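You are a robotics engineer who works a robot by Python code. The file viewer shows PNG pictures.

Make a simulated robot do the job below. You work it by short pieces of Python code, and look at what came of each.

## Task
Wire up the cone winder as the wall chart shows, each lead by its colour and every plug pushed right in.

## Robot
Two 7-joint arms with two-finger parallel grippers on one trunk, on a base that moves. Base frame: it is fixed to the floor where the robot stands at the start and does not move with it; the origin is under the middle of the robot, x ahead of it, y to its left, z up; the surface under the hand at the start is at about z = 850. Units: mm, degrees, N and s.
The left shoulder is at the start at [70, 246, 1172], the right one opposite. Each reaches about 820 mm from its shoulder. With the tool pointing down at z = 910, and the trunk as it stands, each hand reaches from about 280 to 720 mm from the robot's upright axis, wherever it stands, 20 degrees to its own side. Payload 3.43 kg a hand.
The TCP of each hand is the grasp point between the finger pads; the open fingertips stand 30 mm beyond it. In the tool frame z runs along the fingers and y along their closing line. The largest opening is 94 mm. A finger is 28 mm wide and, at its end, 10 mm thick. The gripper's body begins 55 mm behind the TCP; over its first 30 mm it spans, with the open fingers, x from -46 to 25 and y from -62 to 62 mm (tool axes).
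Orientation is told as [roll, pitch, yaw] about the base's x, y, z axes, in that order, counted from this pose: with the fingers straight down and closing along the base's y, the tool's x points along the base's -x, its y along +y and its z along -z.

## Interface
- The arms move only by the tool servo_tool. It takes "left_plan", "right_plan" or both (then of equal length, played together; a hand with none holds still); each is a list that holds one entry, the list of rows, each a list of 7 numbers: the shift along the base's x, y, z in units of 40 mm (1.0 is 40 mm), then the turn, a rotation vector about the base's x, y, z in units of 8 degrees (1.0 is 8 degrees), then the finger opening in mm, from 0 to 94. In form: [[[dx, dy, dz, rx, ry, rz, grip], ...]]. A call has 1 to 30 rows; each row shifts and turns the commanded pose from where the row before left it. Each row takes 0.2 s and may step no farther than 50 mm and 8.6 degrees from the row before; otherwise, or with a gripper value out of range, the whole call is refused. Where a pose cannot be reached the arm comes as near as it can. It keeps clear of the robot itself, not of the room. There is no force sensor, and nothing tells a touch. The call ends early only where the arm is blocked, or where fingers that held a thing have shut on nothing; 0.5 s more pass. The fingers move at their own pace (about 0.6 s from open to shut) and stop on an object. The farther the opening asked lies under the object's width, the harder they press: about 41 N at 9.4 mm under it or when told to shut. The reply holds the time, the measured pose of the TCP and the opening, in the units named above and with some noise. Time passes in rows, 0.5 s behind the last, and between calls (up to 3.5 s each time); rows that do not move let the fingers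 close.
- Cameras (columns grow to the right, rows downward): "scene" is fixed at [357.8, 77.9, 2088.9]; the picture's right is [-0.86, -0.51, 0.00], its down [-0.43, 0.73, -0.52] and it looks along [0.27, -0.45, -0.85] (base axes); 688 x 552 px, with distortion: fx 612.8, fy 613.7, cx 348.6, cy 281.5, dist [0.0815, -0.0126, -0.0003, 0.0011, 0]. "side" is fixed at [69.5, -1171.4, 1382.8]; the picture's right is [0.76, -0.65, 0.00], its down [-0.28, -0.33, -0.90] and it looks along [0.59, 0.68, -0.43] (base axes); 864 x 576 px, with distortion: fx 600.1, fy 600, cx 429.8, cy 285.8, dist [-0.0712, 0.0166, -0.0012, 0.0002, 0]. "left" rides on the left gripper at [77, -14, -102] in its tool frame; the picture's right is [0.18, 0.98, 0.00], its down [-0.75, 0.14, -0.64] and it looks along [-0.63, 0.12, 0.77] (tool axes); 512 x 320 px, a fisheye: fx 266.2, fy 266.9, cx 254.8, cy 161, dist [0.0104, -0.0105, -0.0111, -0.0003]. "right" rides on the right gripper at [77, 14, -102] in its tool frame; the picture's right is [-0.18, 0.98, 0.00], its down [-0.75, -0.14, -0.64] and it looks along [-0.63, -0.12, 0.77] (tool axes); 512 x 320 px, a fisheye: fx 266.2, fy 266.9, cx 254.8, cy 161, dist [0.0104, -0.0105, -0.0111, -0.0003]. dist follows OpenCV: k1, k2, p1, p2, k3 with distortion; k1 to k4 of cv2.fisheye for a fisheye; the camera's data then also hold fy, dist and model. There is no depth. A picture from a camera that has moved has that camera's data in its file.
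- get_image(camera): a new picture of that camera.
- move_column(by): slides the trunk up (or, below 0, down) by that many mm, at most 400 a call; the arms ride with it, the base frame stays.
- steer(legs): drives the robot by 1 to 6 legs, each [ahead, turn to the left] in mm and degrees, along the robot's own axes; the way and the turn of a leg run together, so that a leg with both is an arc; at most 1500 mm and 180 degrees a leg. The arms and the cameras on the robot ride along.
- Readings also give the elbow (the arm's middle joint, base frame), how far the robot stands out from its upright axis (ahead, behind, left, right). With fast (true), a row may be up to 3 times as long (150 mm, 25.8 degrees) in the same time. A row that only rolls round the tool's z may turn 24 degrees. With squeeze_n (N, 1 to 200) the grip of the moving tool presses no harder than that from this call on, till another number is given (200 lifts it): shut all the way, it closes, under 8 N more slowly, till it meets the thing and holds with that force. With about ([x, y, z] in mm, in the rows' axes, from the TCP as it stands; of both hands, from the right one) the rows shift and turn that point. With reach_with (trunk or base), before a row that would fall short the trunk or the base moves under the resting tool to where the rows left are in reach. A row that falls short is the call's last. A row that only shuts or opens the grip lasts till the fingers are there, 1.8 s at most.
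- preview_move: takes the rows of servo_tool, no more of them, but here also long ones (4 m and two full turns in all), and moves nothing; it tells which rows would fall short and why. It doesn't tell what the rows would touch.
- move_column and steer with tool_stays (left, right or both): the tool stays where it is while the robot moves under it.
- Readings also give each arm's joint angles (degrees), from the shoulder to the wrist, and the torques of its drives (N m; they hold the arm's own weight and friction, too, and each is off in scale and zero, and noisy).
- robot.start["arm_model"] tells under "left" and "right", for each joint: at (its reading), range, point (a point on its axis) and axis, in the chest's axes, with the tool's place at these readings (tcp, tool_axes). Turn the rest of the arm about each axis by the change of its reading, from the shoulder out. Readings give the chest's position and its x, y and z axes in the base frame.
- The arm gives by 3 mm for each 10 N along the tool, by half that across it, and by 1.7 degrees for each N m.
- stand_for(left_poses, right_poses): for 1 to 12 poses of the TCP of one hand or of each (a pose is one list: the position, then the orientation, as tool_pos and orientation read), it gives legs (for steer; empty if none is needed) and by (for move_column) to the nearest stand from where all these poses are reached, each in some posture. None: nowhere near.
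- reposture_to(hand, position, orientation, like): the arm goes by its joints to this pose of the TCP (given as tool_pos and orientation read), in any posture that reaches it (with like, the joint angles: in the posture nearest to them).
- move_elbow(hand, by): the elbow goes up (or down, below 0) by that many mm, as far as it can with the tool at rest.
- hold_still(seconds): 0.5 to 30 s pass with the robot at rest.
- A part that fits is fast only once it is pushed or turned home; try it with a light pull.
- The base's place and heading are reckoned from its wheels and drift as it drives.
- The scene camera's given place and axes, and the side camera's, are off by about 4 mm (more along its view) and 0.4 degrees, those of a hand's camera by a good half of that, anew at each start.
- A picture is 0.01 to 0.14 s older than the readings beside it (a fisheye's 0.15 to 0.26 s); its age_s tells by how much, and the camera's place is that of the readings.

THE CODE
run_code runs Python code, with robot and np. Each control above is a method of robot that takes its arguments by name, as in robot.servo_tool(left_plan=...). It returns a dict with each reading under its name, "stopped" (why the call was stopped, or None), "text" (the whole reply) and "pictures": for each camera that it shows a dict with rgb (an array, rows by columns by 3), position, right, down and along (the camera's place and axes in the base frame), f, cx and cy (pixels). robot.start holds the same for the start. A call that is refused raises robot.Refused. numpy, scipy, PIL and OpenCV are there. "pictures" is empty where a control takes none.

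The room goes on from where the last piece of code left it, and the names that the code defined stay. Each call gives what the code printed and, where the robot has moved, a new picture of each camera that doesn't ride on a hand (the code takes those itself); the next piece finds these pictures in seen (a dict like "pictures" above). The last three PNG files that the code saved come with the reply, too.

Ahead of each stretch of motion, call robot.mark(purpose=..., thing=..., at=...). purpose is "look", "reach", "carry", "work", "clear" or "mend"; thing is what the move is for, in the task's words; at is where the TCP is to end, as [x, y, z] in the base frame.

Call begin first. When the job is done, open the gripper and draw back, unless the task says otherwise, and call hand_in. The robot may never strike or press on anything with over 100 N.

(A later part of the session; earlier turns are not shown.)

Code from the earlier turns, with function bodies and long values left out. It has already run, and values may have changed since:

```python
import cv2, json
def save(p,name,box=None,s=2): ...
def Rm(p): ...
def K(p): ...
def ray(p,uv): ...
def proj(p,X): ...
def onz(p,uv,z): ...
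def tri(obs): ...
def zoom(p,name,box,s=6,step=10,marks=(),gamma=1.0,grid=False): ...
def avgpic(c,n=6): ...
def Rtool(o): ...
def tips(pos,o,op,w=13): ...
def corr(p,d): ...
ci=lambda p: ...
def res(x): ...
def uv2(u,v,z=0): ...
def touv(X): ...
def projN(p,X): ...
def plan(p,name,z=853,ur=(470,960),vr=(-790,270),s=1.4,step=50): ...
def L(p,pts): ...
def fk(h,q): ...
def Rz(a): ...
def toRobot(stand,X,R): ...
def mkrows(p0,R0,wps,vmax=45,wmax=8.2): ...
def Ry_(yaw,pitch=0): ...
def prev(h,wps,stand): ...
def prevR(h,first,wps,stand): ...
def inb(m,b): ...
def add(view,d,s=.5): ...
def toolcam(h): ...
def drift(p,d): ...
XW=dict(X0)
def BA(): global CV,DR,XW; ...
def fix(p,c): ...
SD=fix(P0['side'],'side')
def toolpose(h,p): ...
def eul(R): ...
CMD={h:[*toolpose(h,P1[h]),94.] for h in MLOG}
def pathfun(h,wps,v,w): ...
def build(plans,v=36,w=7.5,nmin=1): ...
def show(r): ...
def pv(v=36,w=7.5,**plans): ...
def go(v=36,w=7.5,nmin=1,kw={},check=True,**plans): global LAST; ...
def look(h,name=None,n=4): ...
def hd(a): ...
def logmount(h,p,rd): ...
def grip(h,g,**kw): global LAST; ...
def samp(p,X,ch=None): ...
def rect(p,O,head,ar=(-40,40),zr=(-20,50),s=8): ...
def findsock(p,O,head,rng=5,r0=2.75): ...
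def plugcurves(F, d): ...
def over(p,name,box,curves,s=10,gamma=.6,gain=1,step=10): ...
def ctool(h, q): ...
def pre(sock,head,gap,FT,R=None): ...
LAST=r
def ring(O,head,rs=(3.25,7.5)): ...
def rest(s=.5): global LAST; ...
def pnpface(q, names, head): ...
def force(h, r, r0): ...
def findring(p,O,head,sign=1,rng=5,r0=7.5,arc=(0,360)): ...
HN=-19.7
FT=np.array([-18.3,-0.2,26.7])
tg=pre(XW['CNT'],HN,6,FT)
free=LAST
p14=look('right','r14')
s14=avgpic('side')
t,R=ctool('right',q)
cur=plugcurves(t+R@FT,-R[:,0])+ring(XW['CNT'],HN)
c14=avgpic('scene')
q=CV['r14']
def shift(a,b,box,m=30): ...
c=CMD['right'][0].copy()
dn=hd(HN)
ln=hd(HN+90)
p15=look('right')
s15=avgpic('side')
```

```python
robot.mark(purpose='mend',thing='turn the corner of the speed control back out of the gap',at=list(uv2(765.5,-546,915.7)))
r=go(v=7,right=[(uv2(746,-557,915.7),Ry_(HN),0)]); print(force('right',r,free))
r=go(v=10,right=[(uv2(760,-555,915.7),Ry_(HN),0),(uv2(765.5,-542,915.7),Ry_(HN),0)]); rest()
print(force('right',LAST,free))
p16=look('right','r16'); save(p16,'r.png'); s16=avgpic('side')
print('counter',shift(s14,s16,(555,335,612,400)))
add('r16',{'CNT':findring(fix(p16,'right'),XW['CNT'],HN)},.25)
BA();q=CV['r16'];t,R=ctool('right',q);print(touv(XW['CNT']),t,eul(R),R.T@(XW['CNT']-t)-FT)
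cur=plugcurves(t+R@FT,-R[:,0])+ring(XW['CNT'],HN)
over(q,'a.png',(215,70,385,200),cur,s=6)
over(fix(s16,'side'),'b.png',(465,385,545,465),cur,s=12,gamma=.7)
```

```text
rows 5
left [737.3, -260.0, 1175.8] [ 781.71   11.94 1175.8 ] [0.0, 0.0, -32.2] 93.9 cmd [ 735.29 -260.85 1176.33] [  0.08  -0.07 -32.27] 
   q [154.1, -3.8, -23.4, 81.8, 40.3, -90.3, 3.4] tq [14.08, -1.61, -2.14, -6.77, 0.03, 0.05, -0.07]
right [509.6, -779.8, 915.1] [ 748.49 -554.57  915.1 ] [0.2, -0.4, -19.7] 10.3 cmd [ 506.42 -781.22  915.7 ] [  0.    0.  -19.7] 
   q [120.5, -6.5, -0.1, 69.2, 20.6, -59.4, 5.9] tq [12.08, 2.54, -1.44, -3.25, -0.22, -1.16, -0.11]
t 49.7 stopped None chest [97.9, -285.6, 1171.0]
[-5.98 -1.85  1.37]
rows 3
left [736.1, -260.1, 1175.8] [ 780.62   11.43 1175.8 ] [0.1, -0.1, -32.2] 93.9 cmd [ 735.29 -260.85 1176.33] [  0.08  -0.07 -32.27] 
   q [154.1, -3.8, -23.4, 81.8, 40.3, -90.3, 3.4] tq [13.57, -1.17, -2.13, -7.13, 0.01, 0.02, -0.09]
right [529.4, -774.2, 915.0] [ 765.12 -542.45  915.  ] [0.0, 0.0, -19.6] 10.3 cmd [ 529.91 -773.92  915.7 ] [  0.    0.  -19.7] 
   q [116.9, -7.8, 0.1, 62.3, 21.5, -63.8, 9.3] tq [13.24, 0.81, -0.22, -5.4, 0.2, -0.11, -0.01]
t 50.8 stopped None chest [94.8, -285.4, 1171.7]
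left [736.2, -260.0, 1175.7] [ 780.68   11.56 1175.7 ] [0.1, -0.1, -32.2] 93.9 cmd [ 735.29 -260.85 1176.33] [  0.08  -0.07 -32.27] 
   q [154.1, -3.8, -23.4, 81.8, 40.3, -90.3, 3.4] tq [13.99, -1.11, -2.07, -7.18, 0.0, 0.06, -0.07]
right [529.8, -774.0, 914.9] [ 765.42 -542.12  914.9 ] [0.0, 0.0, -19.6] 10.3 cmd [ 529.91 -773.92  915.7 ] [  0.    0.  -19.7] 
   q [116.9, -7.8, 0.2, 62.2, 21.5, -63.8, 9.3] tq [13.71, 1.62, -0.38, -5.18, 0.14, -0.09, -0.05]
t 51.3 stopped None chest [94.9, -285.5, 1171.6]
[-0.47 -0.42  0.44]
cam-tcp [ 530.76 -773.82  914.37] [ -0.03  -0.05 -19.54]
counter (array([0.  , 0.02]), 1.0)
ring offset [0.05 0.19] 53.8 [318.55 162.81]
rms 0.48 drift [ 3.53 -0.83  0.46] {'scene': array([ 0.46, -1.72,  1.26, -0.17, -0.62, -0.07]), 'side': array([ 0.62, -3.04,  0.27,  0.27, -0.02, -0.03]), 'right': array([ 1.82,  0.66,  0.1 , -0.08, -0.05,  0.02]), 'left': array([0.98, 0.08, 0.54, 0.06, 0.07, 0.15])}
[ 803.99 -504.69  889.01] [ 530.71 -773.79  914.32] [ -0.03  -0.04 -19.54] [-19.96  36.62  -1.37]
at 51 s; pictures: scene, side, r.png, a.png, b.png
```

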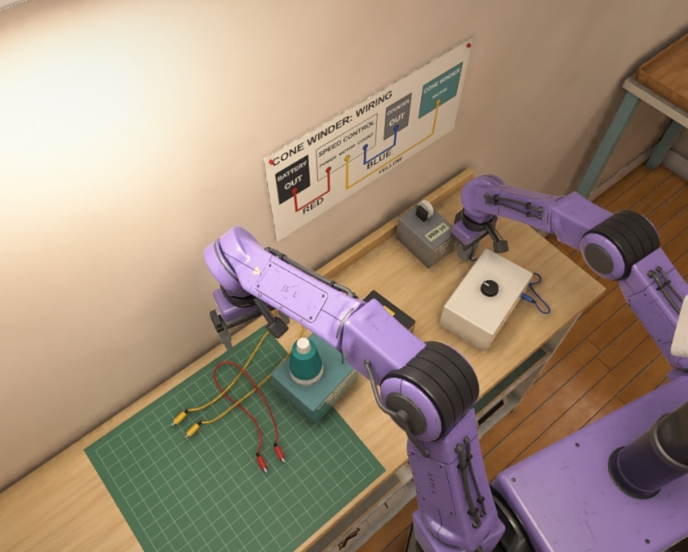

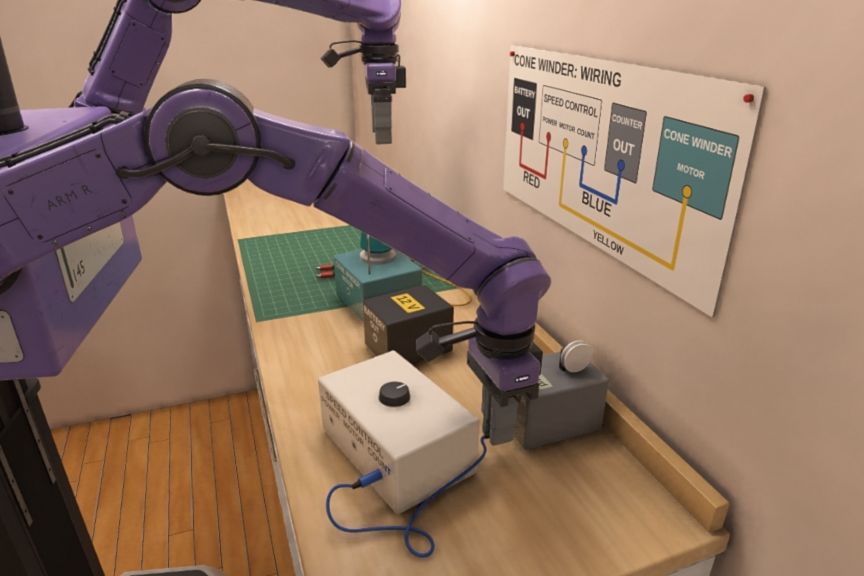

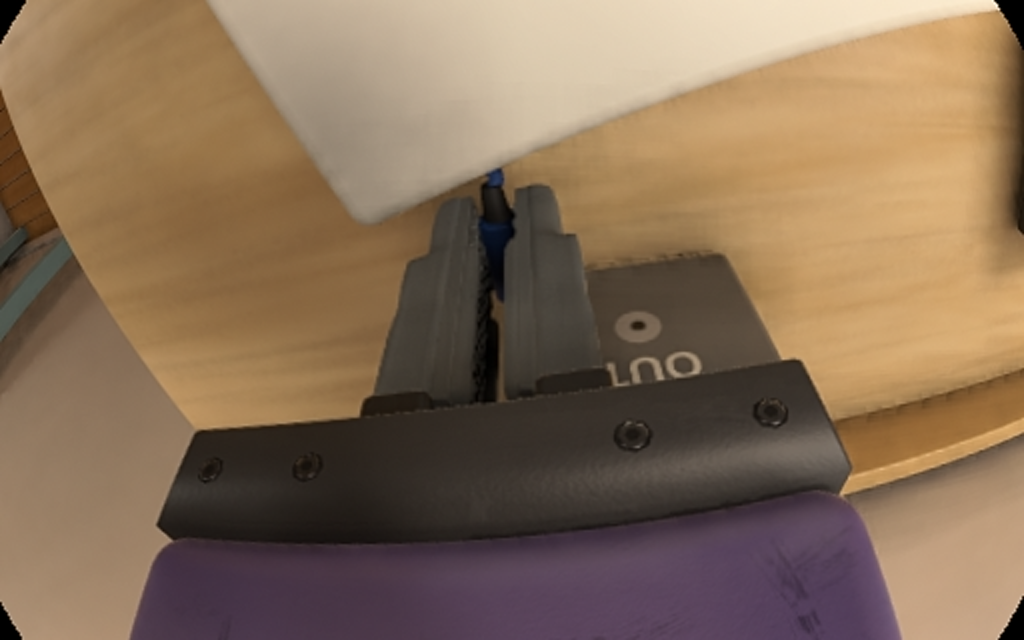

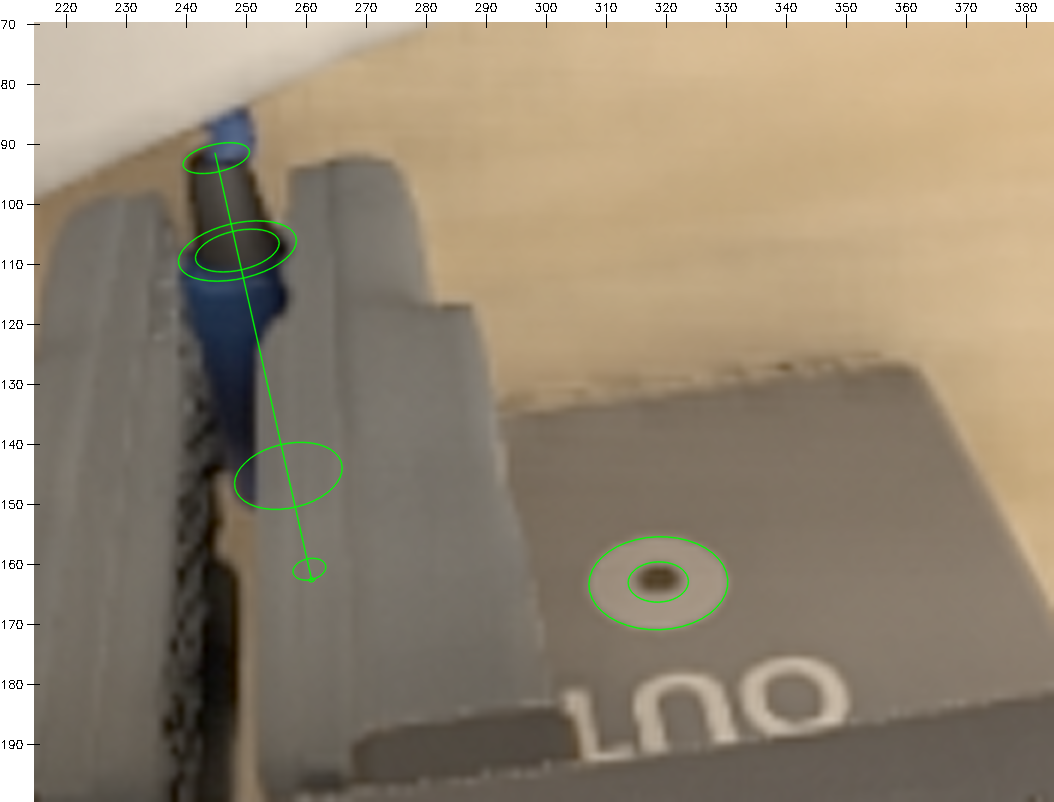

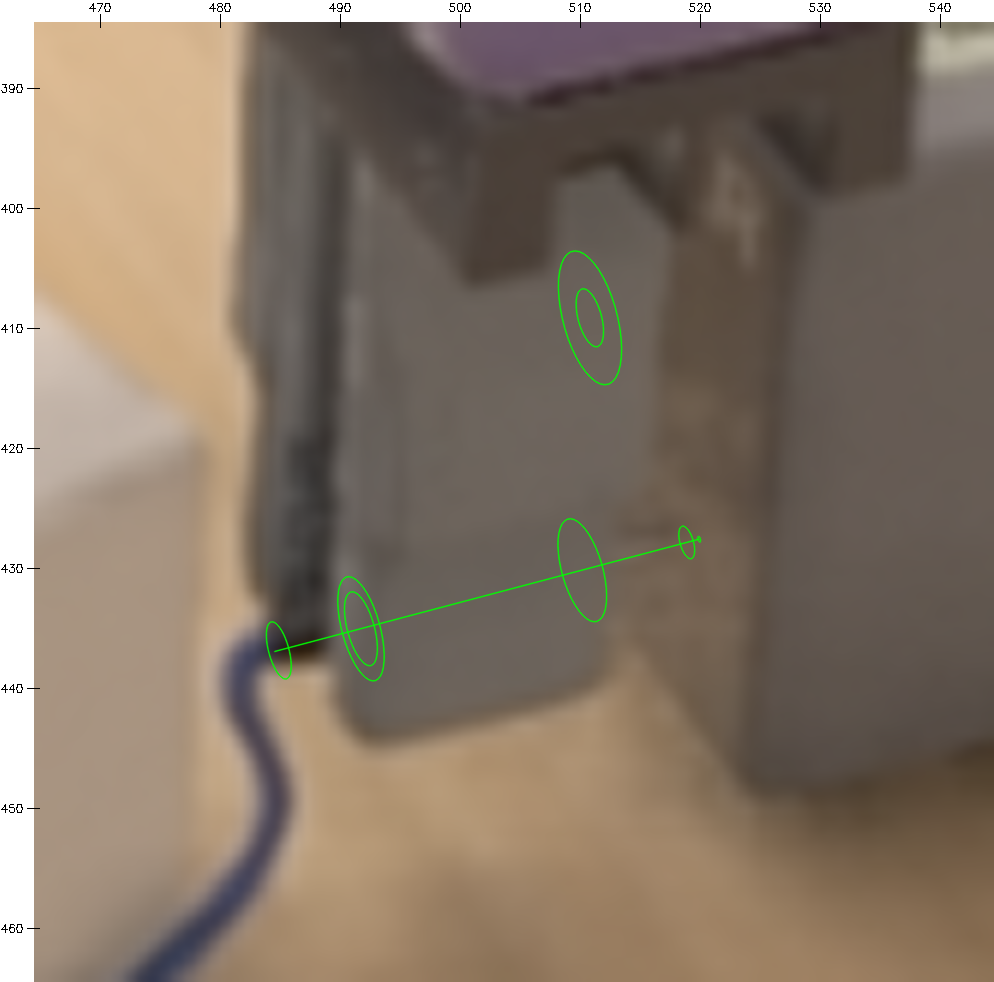

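```python
c=CMD['right'][0].copy(); tg=c+R@[0,36.6,-0.8]
robot.mark(purpose='carry',thing='blue plug to the OUT socket of the counter',at=list(tg))
r=go(v=9,right=[(tg,Ry_(HN),0)]); rest()
print(force('right',LAST,free))
p17=look('right','r17'); s17=avgpic('side',12)
print('box',shift(s16,s17,(325,400,400,460)),'counter',shift(s14,s17,(555,335,612,400)))
q=fix(p17,'right');t,R=ctool('right',q);print(t,eul(R),R.T@(XW['CNT']-t)-FT)
ims=[rect(v,XW['CNT'],HN,(-55,55),(-45,30),6) for v in(CV['r10'],CV['r16'],q)]
a=np.clip(np.vstack(ims)*2,0,255).astype(np.uint8)
for x in(-42,0,42): cv2.line(a,((x+55)*6,0),((x+55)*6,a.shape[0]),(0,255,0),1)
save(a,'a.png',s=1)
def stretch(p,box,lo=2,hi=98):
    q=dict(p);a=np.asarray(p['rgb'],float);b=a[box[1]:box[3],box[0]:box[2]].reshape(-1,3);l,h=np.percentile(b,lo,0),np.percentile(b,hi,0);q['rgb']=(a-l)/(h-l)*230+10;return q
cur=plugcurves(t+R@FT,-R[:,0])[3:6]+ring(XW['CNT'],HN)[1:]
over(stretch(fix(s17,'side'),(502,400,518,418)),'b.png',(470,390,525,435),cur,s=18,gamma=1)
```

```text
rows 5
left [736.3, -260.3, 1175.6] [ 780.87   11.32 1175.6 ] [0.1, -0.1, -32.2] 93.9 cmd [ 735.29 -260.85 1176.33] [  0.08  -0.07 -32.27] 
   q [154.1, -3.8, -23.4, 81.8, 40.3, -90.3, 3.4] tq [14.0, -1.26, -1.89, -6.94, 0.0, 0.04, -0.09]
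right [541.0, -740.4, 917.2] [ 764.27 -506.72  917.2 ] [0.0, 0.0, -19.6] 10.3 cmd [ 542.15 -739.42  916.48] [  0.    0.  -19.7] 
   q [117.9, -11.4, 1.6, 63.4, 22.0, -63.3, 12.4] tq [13.46, 1.26, -0.19, -5.21, 0.2, -0.07, 0.02]
t 52.8 stopped None chest [94.9, -285.7, 1171.6]
left [736.2, -260.3, 1175.7] [ 780.78   11.28 1175.7 ] [0.1, -0.1, -32.2] 93.9 cmd [ 735.29 -260.85 1176.33] [  0.08  -0.07 -32.27] 
   q [154.1, -3.8, -23.4, 81.8, 40.3, -90.3, 3.4] tq [13.79, -1.64, -2.15, -7.15, 0.01, 0.05, -0.12]
right [541.0, -740.0, 916.9] [ 764.13 -506.35  916.9 ] [0.0, 0.0, -19.6] 10.3 cmd [ 542.15 -739.42  916.48] [  0.    0.  -19.7] 
   q [117.9, -11.4, 1.6, 63.4, 22.0, -63.3, 12.4] tq [13.19, 1.99, -0.38, -5.14, 0.17, -0.13, -0.03]
t 53.5 stopped None chest [94.9, -285.7, 1171.6]
[-0.62 -0.28  0.33]
cam-tcp [ 543.83 -739.54  916.01] [ -0.03  -0.07 -19.63]
box (array([ 0.  , -0.03]), 0.997) counter (array([-0.02,  0.13]), 0.99)
[ 543.83 -739.54  916.01] [ -0.03  -0.07 -19.63] [-19.02   0.02   0.35]
at 54 s; pictures: scene, side, a.png, b.png
```

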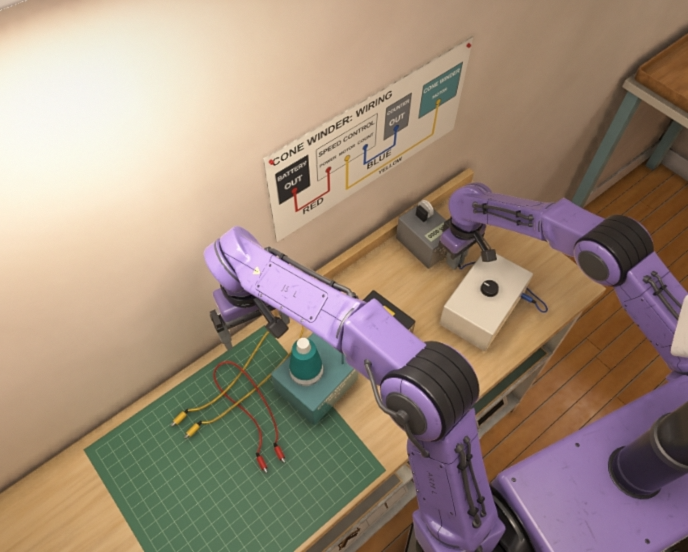

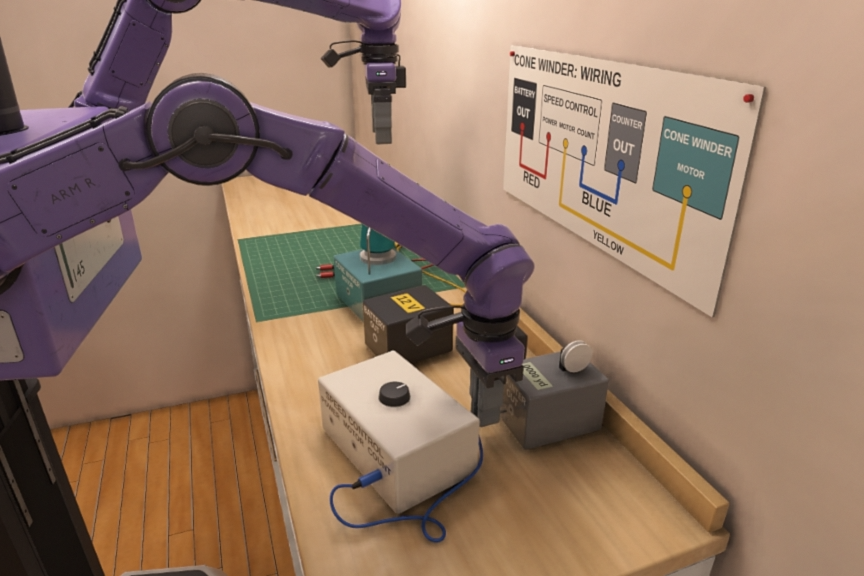

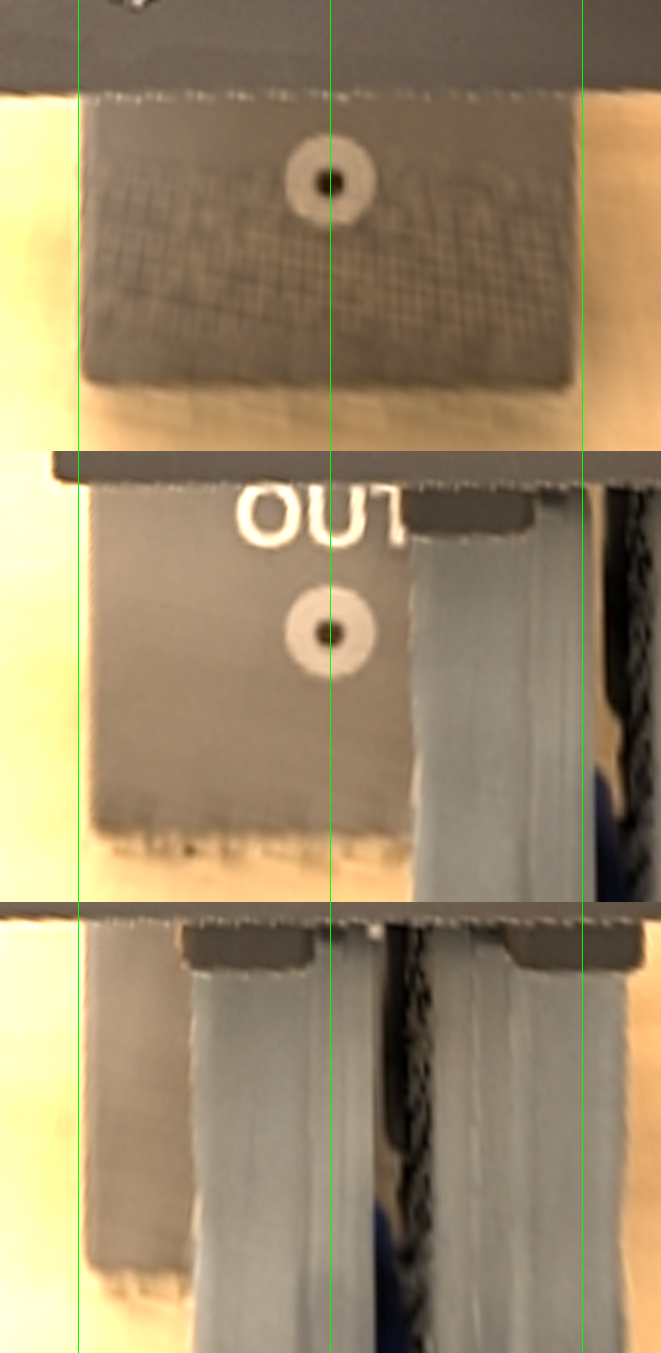

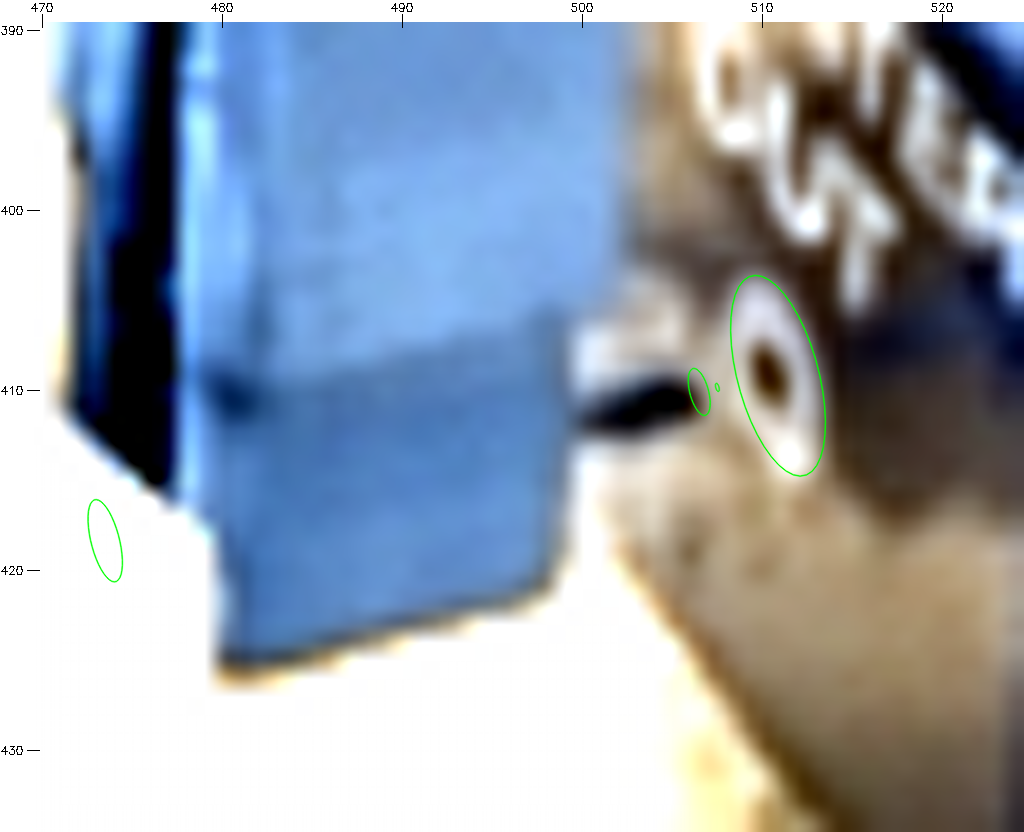

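```python
c0=CMD['right'][0].copy(); free=LAST
robot.mark(purpose='work',thing='push the blue plug into the counter',at=list(c0+27*dn))
r=go(v=3.5,right=[(c0+27*dn,Ry_(HN),0)]); rest()
print('F',force('right',r,free),force('right',LAST,free))
p18=look('right'); s18=avgpic('side',8)
print('counter',shift(s17,s18,(560,335,612,400)),'finger',shift(s17,s18,(480,405,501,430)),'px/mm',proj(SD,XW['CNT']+dn)-proj(SD,XW['CNT']))
q=fix(p18,'right');t,R=ctool('right',q);print(R.T@(XW['CNT']-t)-FT)
zoom(q,'a.png',(190,70,360,200),s=6,gamma=.5)
zoom(stretch(s18,(500,395,530,425)),'b.png',(475,385,545,440),s=14)
```

```text
rows 8
left [734.9, -259.3, 1176.6] [ 779.21   11.77 1176.6 ] [0.1, -0.1, -32.2] 93.9 cmd [ 735.29 -260.85 1176.33] [  0.08  -0.07 -32.27] 
   q [154.1, -3.8, -23.4, 81.8, 40.3, -90.3, 3.4] tq [13.59, -1.28, -2.04, -6.89, -0.01, -0.01, -0.06]
right [563.9, -747.2, 916.3] [ 788.11 -505.15  916.3 ] [0.0, 0.3, -19.6] 10.3 cmd [ 567.57 -748.52  916.48] [  0.    0.  -19.7] 
   q [111.2, -11.2, 1.2, 50.9, 23.0, -70.9, 16.1] tq [14.58, 0.97, -0.28, -6.88, 0.25, 0.87, 0.01]
t 55.6 stopped None chest [95.4, -284.9, 1173.0]
left [734.9, -259.3, 1176.6] [ 779.21   11.77 1176.6 ] [0.1, -0.1, -32.2] 93.9 cmd [ 735.29 -260.85 1176.33] [  0.08  -0.07 -32.27] 
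   q [154.1, -3.8, -23.4, 81.8, 40.3, -90.3, 3.4] tq [13.76, -1.26, -2.34, -7.03, -0.01, 0.02, -0.1]
right [563.9, -747.2, 916.3] [ 788.11 -505.15  916.3 ] [0.0, 0.3, -19.6] 10.3 cmd [ 567.57 -748.52  916.48] [  0.    0.  -19.7] 
   q [111.2, -11.2, 1.1, 50.8, 23.0, -70.9, 16.1] tq [14.78, 1.04, -0.18, -6.77, 0.26, 1.04, -0.04]
t 56.1 stopped None chest [95.3, -284.9, 1173.0]
F [ 5.49  0.24 -1.59] [ 6.26  0.3  -2.15]
cam-tcp [ 566.09 -747.51  915.79] [  0.03   0.31 -19.54]
counter (array([ 5.92, -1.38]), 0.979) finger (array([14.61, -3.55]), 0.672) px/mm [ 0.67 -0.17]
[4.44 0.   0.01]
at 56 s; pictures: scene, side, a.png, b.png
```

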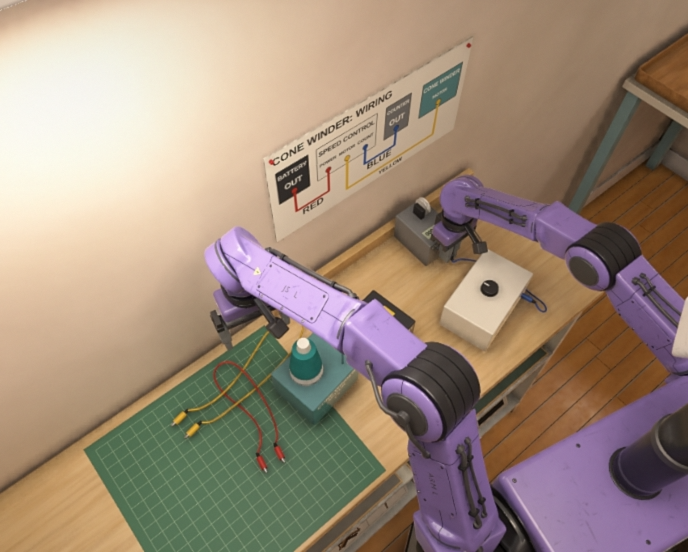

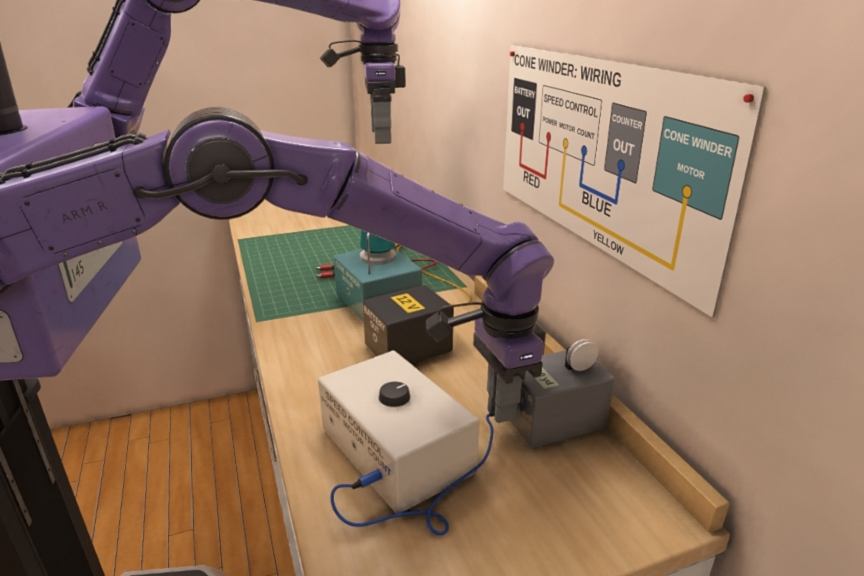

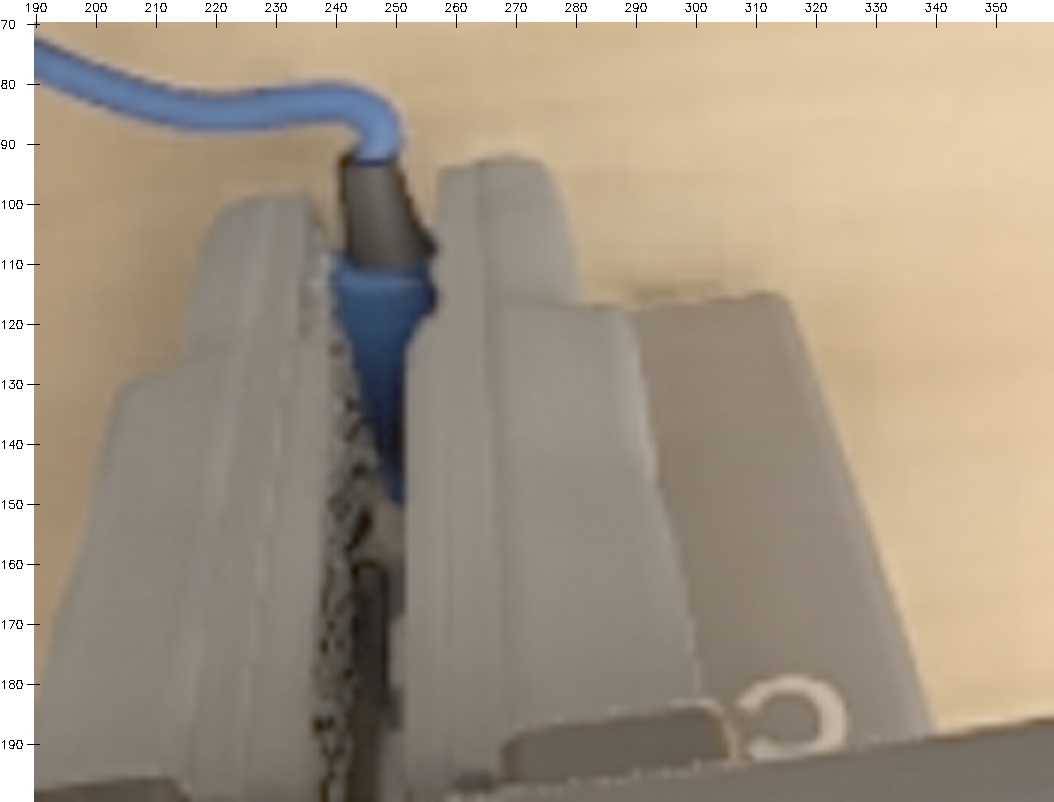

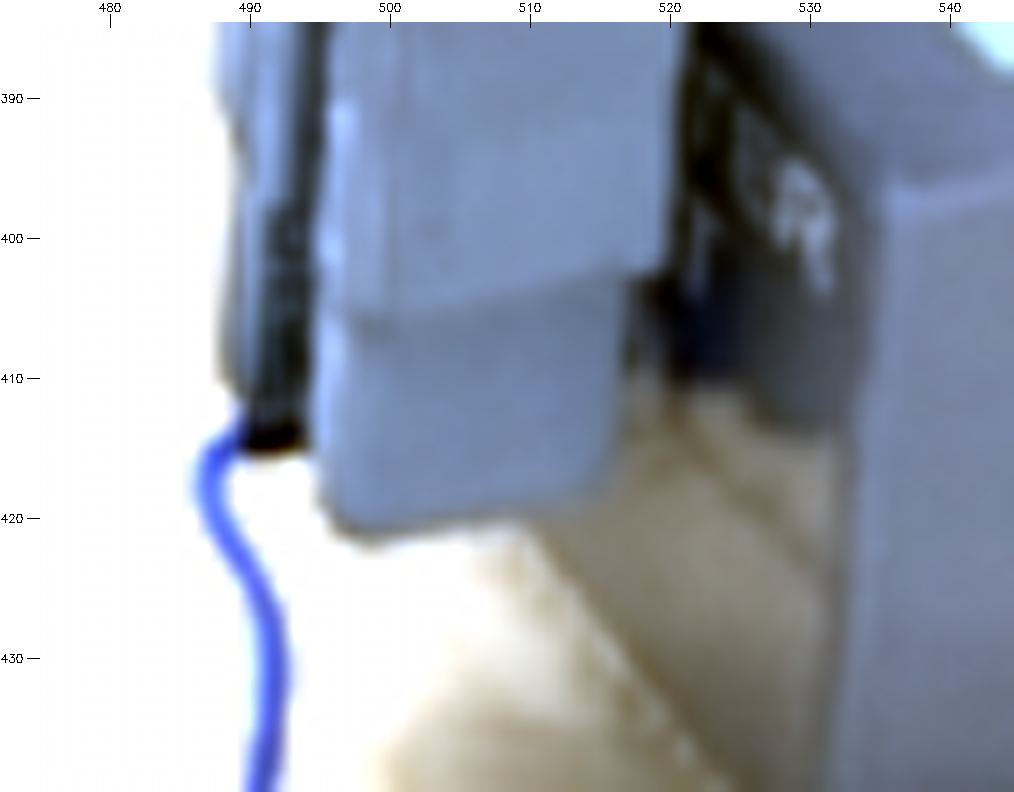

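```python
r=go(v=3,right=[(c0+37.5*dn,Ry_(HN),0)]); rest()
print('F',force('right',r,free),force('right',LAST,free))
p19=look('right'); s19=avgpic('side',8)
print('counter',shift(s17,s19,(565,335,612,400)),'finger',shift(s18,s19,(488,405,512,425)),'px/mm',proj(SD,uv2(891,-530,950))-proj(SD,uv2(890,-530,950)))
q=fix(p19,'right');t,R=ctool('right',q);print(R.T@(XW['CNT']-t)-FT)
print('corner',shift(p18,p19,(298,105,325,130),10),'C',shift(p18,p19,(309,175,330,188),12))
zoom(q,'a.png',(190,70,360,200),s=6,gamma=.5)
zoom(stretch(s19,(500,395,530,425)),'b.png',(475,385,545,440),s=14)
```

```text
rows 4
left [732.1, -259.0, 1178.6] [ 776.48   11.08 1178.6 ] [0.0, -0.3, -32.2] 93.9 cmd [ 735.29 -260.85 1176.33] [  0.08  -0.07 -32.27] 
   q [154.1, -3.8, -23.4, 81.8, 40.3, -90.3, 3.4] tq [13.8, -1.35, -1.93, -6.9, -0.04, 0.07, -0.01]
right [569.6, -749.9, 915.3] [ 794.39 -505.71  915.3 ] [0.0, 0.9, -19.5] 10.3 cmd [ 577.46 -752.06  916.48] [  0.    0.  -19.7] 
   q [108.2, -11.0, 1.1, 45.4, 23.5, -74.8, 17.7] tq [17.14, 2.4, -0.46, -9.68, 0.13, 3.03, 0.03]
t 57.2 stopped None chest [90.6, -284.4, 1171.6]
left [732.2, -258.8, 1178.6] [ 776.51   11.3  1178.6 ] [0.0, -0.3, -32.2] 93.9 cmd [ 735.29 -260.85 1176.33] [  0.08  -0.07 -32.27] 
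   q [154.1, -3.8, -23.4, 81.8, 40.3, -90.3, 3.4] tq [14.0, -1.29, -2.21, -6.89, 0.02, 0.04, -0.1]
right [569.6, -749.9, 915.3] [ 794.39 -505.71  915.3 ] [0.0, 0.9, -19.5] 10.3 cmd [ 577.46 -752.06  916.48] [  0.    0.  -19.7] 
   q [108.1, -10.9, 1.1, 45.3, 23.5, -74.9, 17.8] tq [17.45, 1.93, -0.4, -9.69, 0.15, 3.22, 0.0]
t 57.7 stopped None chest [90.7, -284.4, 1171.7]
F [17.87 -1.08 -4.7 ] [18.74 -0.9  -5.07]
cam-tcp [ 571.51 -748.59  916.13] [ -0.05   0.89 -19.45]
counter (array([ 6.27, -1.44]), 0.984) finger (array([ 3.63, -0.84]), 0.966) px/mm [ 0.66 -0.15]
[ 9.64 -0.77  0.3 ]
corner (array([-0.23, -5.39]), 0.997) C (array([-0.07, -7.17]), 0.988)
at 58 s; pictures: scene, side, a.png, b.png
```

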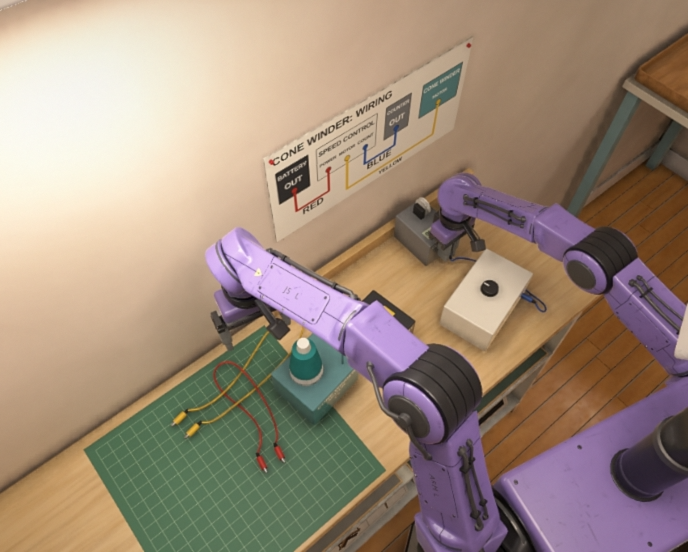

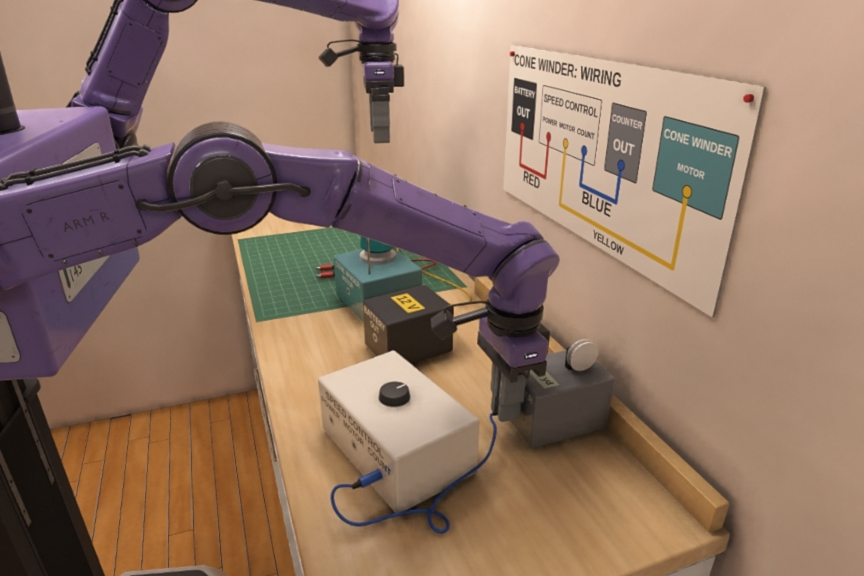

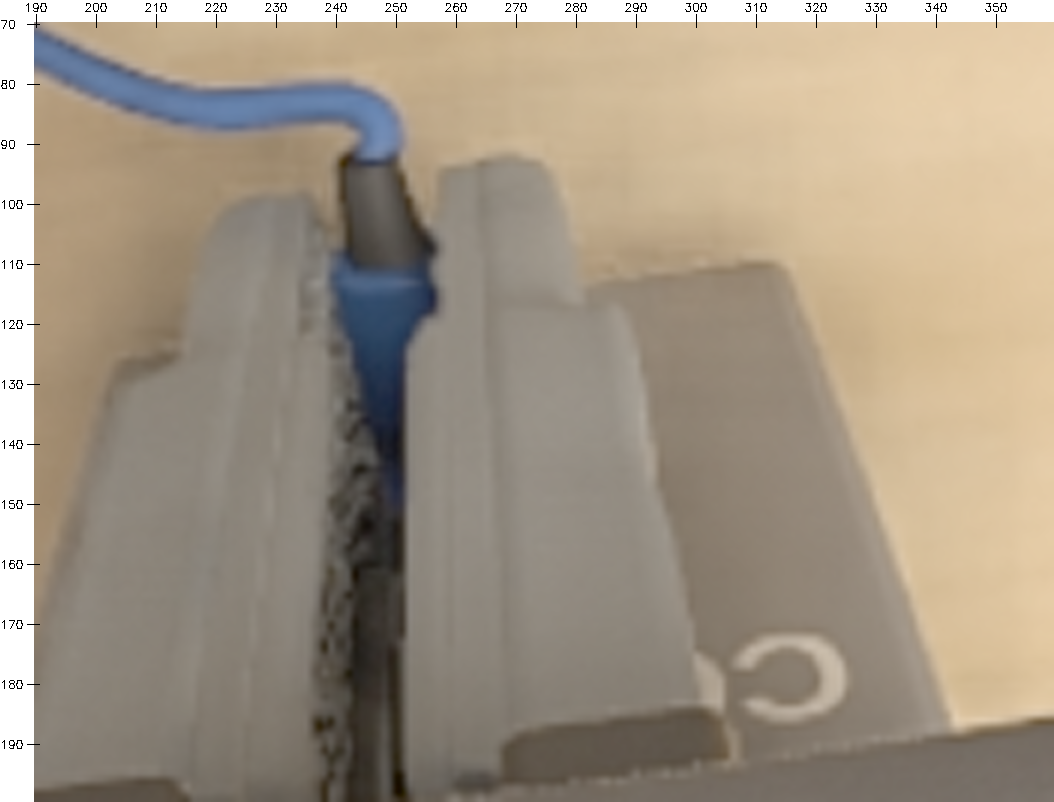

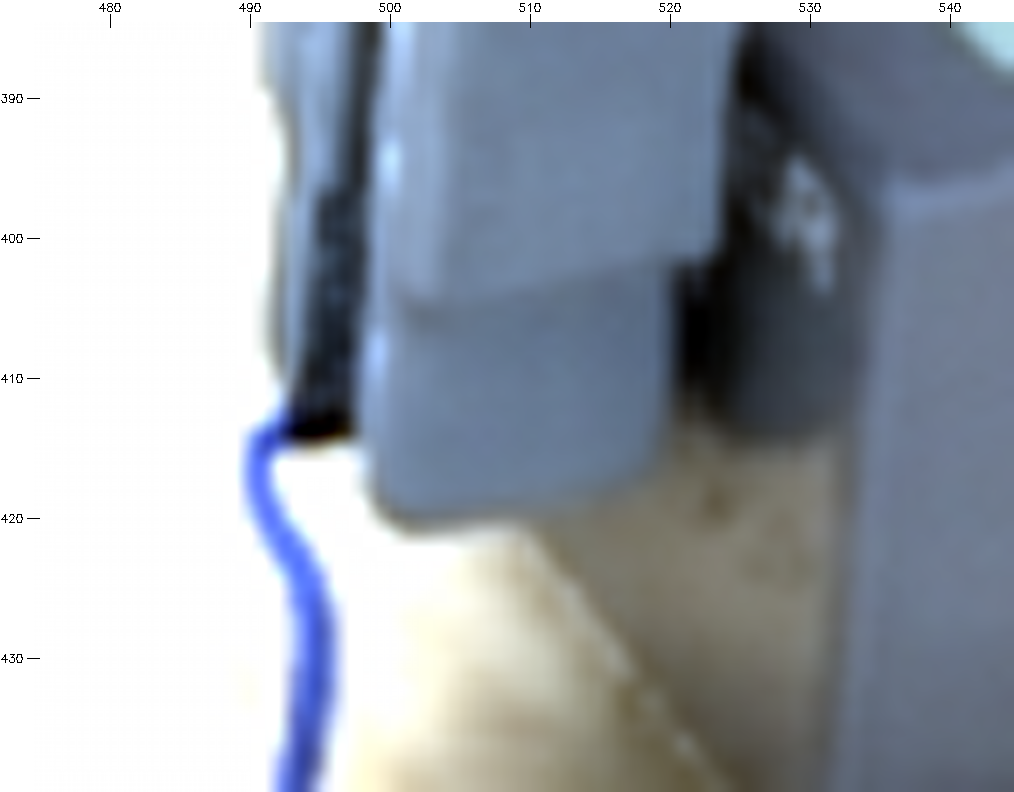

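```python
robot.mark(purpose='work',thing='light pull on the blue plug in the counter',at=list(c0+28.5*dn))
r=go(v=3.5,right=[(c0+28.5*dn,Ry_(HN),0)]); rest()
print('F',force('right',r,free),force('right',LAST,free))
p20=look('right'); s20=avgpic('side',8); c20=avgpic('scene')
print('counter',shift(s19,s20,(570,335,617,400)),'finger',shift(s19,s20,(491,405,515,425)))
print('corner',shift(p19,p20,(298,100,325,125),10),'C',shift(p19,p20,(309,168,330,186),12))
plan(fix(c20,'scene'),'a.png',z=934.5,ur=(520,860),vr=(-700,-280),s=2.5,step=20)
plan(fix(s20,'side'),'b.png',z=934.5,ur=(520,860),vr=(-700,-280),s=2.5,step=20)
plan(fix(s20,'side'),'c.png',z=852,ur=(480,860),vr=(-750,-400),s=2.5,step=20)
```

```text
rows 3
left [736.3, -259.4, 1177.3] [ 780.56   12.16 1177.3 ] [0.1, 0.1, -32.3] 93.9 cmd [ 735.29 -260.85 1176.33] [  0.08  -0.07 -32.27] 
   q [154.1, -3.8, -23.4, 81.8, 40.3, -90.3, 3.5] tq [13.81, -1.6, -2.03, -6.9, 0.02, 0.03, -0.14]
right [569.3, -749.6, 914.9] [ 794.   -505.53  914.9 ] [0.0, 0.0, -19.7] 10.3 cmd [ 568.98 -749.03  916.48] [  0.    0.  -19.7] 
   q [110.7, -11.1, 1.1, 49.9, 22.9, -71.0, 16.3] tq [13.94, 0.39, 0.18, -4.96, 0.27, -0.21, -0.13]
t 58.9 stopped None chest [95.4, -286.6, 1171.3]
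left [736.3, -259.6, 1177.2] [ 780.63   11.97 1177.2 ] [0.1, 0.1, -32.4] 93.9 cmd [ 735.29 -260.85 1176.33] [  0.08  -0.07 -32.27] 
   q [154.1, -3.8, -23.4, 81.8, 40.3, -90.3, 3.4] tq [13.89, -1.49, -1.93, -7.07, -0.01, 0.02, -0.11]
right [569.2, -749.6, 914.9] [ 793.91 -505.57  914.9 ] [0.0, 0.0, -19.6] 10.3 cmd [ 568.98 -749.03  916.48] [  0.    0.  -19.7] 
   q [110.7, -11.1, 1.1, 49.9, 22.9, -71.0, 16.3] tq [13.45, 0.6, 0.08, -4.87, 0.27, -0.47, -0.09]
t 59.4 stopped None chest [95.4, -286.5, 1171.3]
F [-0.92  0.98 -0.05] [-2.17  0.89  0.33]
cam-tcp [ 570.33 -748.73  915.97] [  0.01  -0.13 -19.64]
counter (array([ 0.06, -0.04]), 0.999) finger (array([0.04, 0.33]), 0.991)
corner (array([-0.23, -0.69]), 0.997) C (array([-0.03,  0.87]), 0.981)
at 59 s; pictures: scene, side, a.png, b.png, c.png
```

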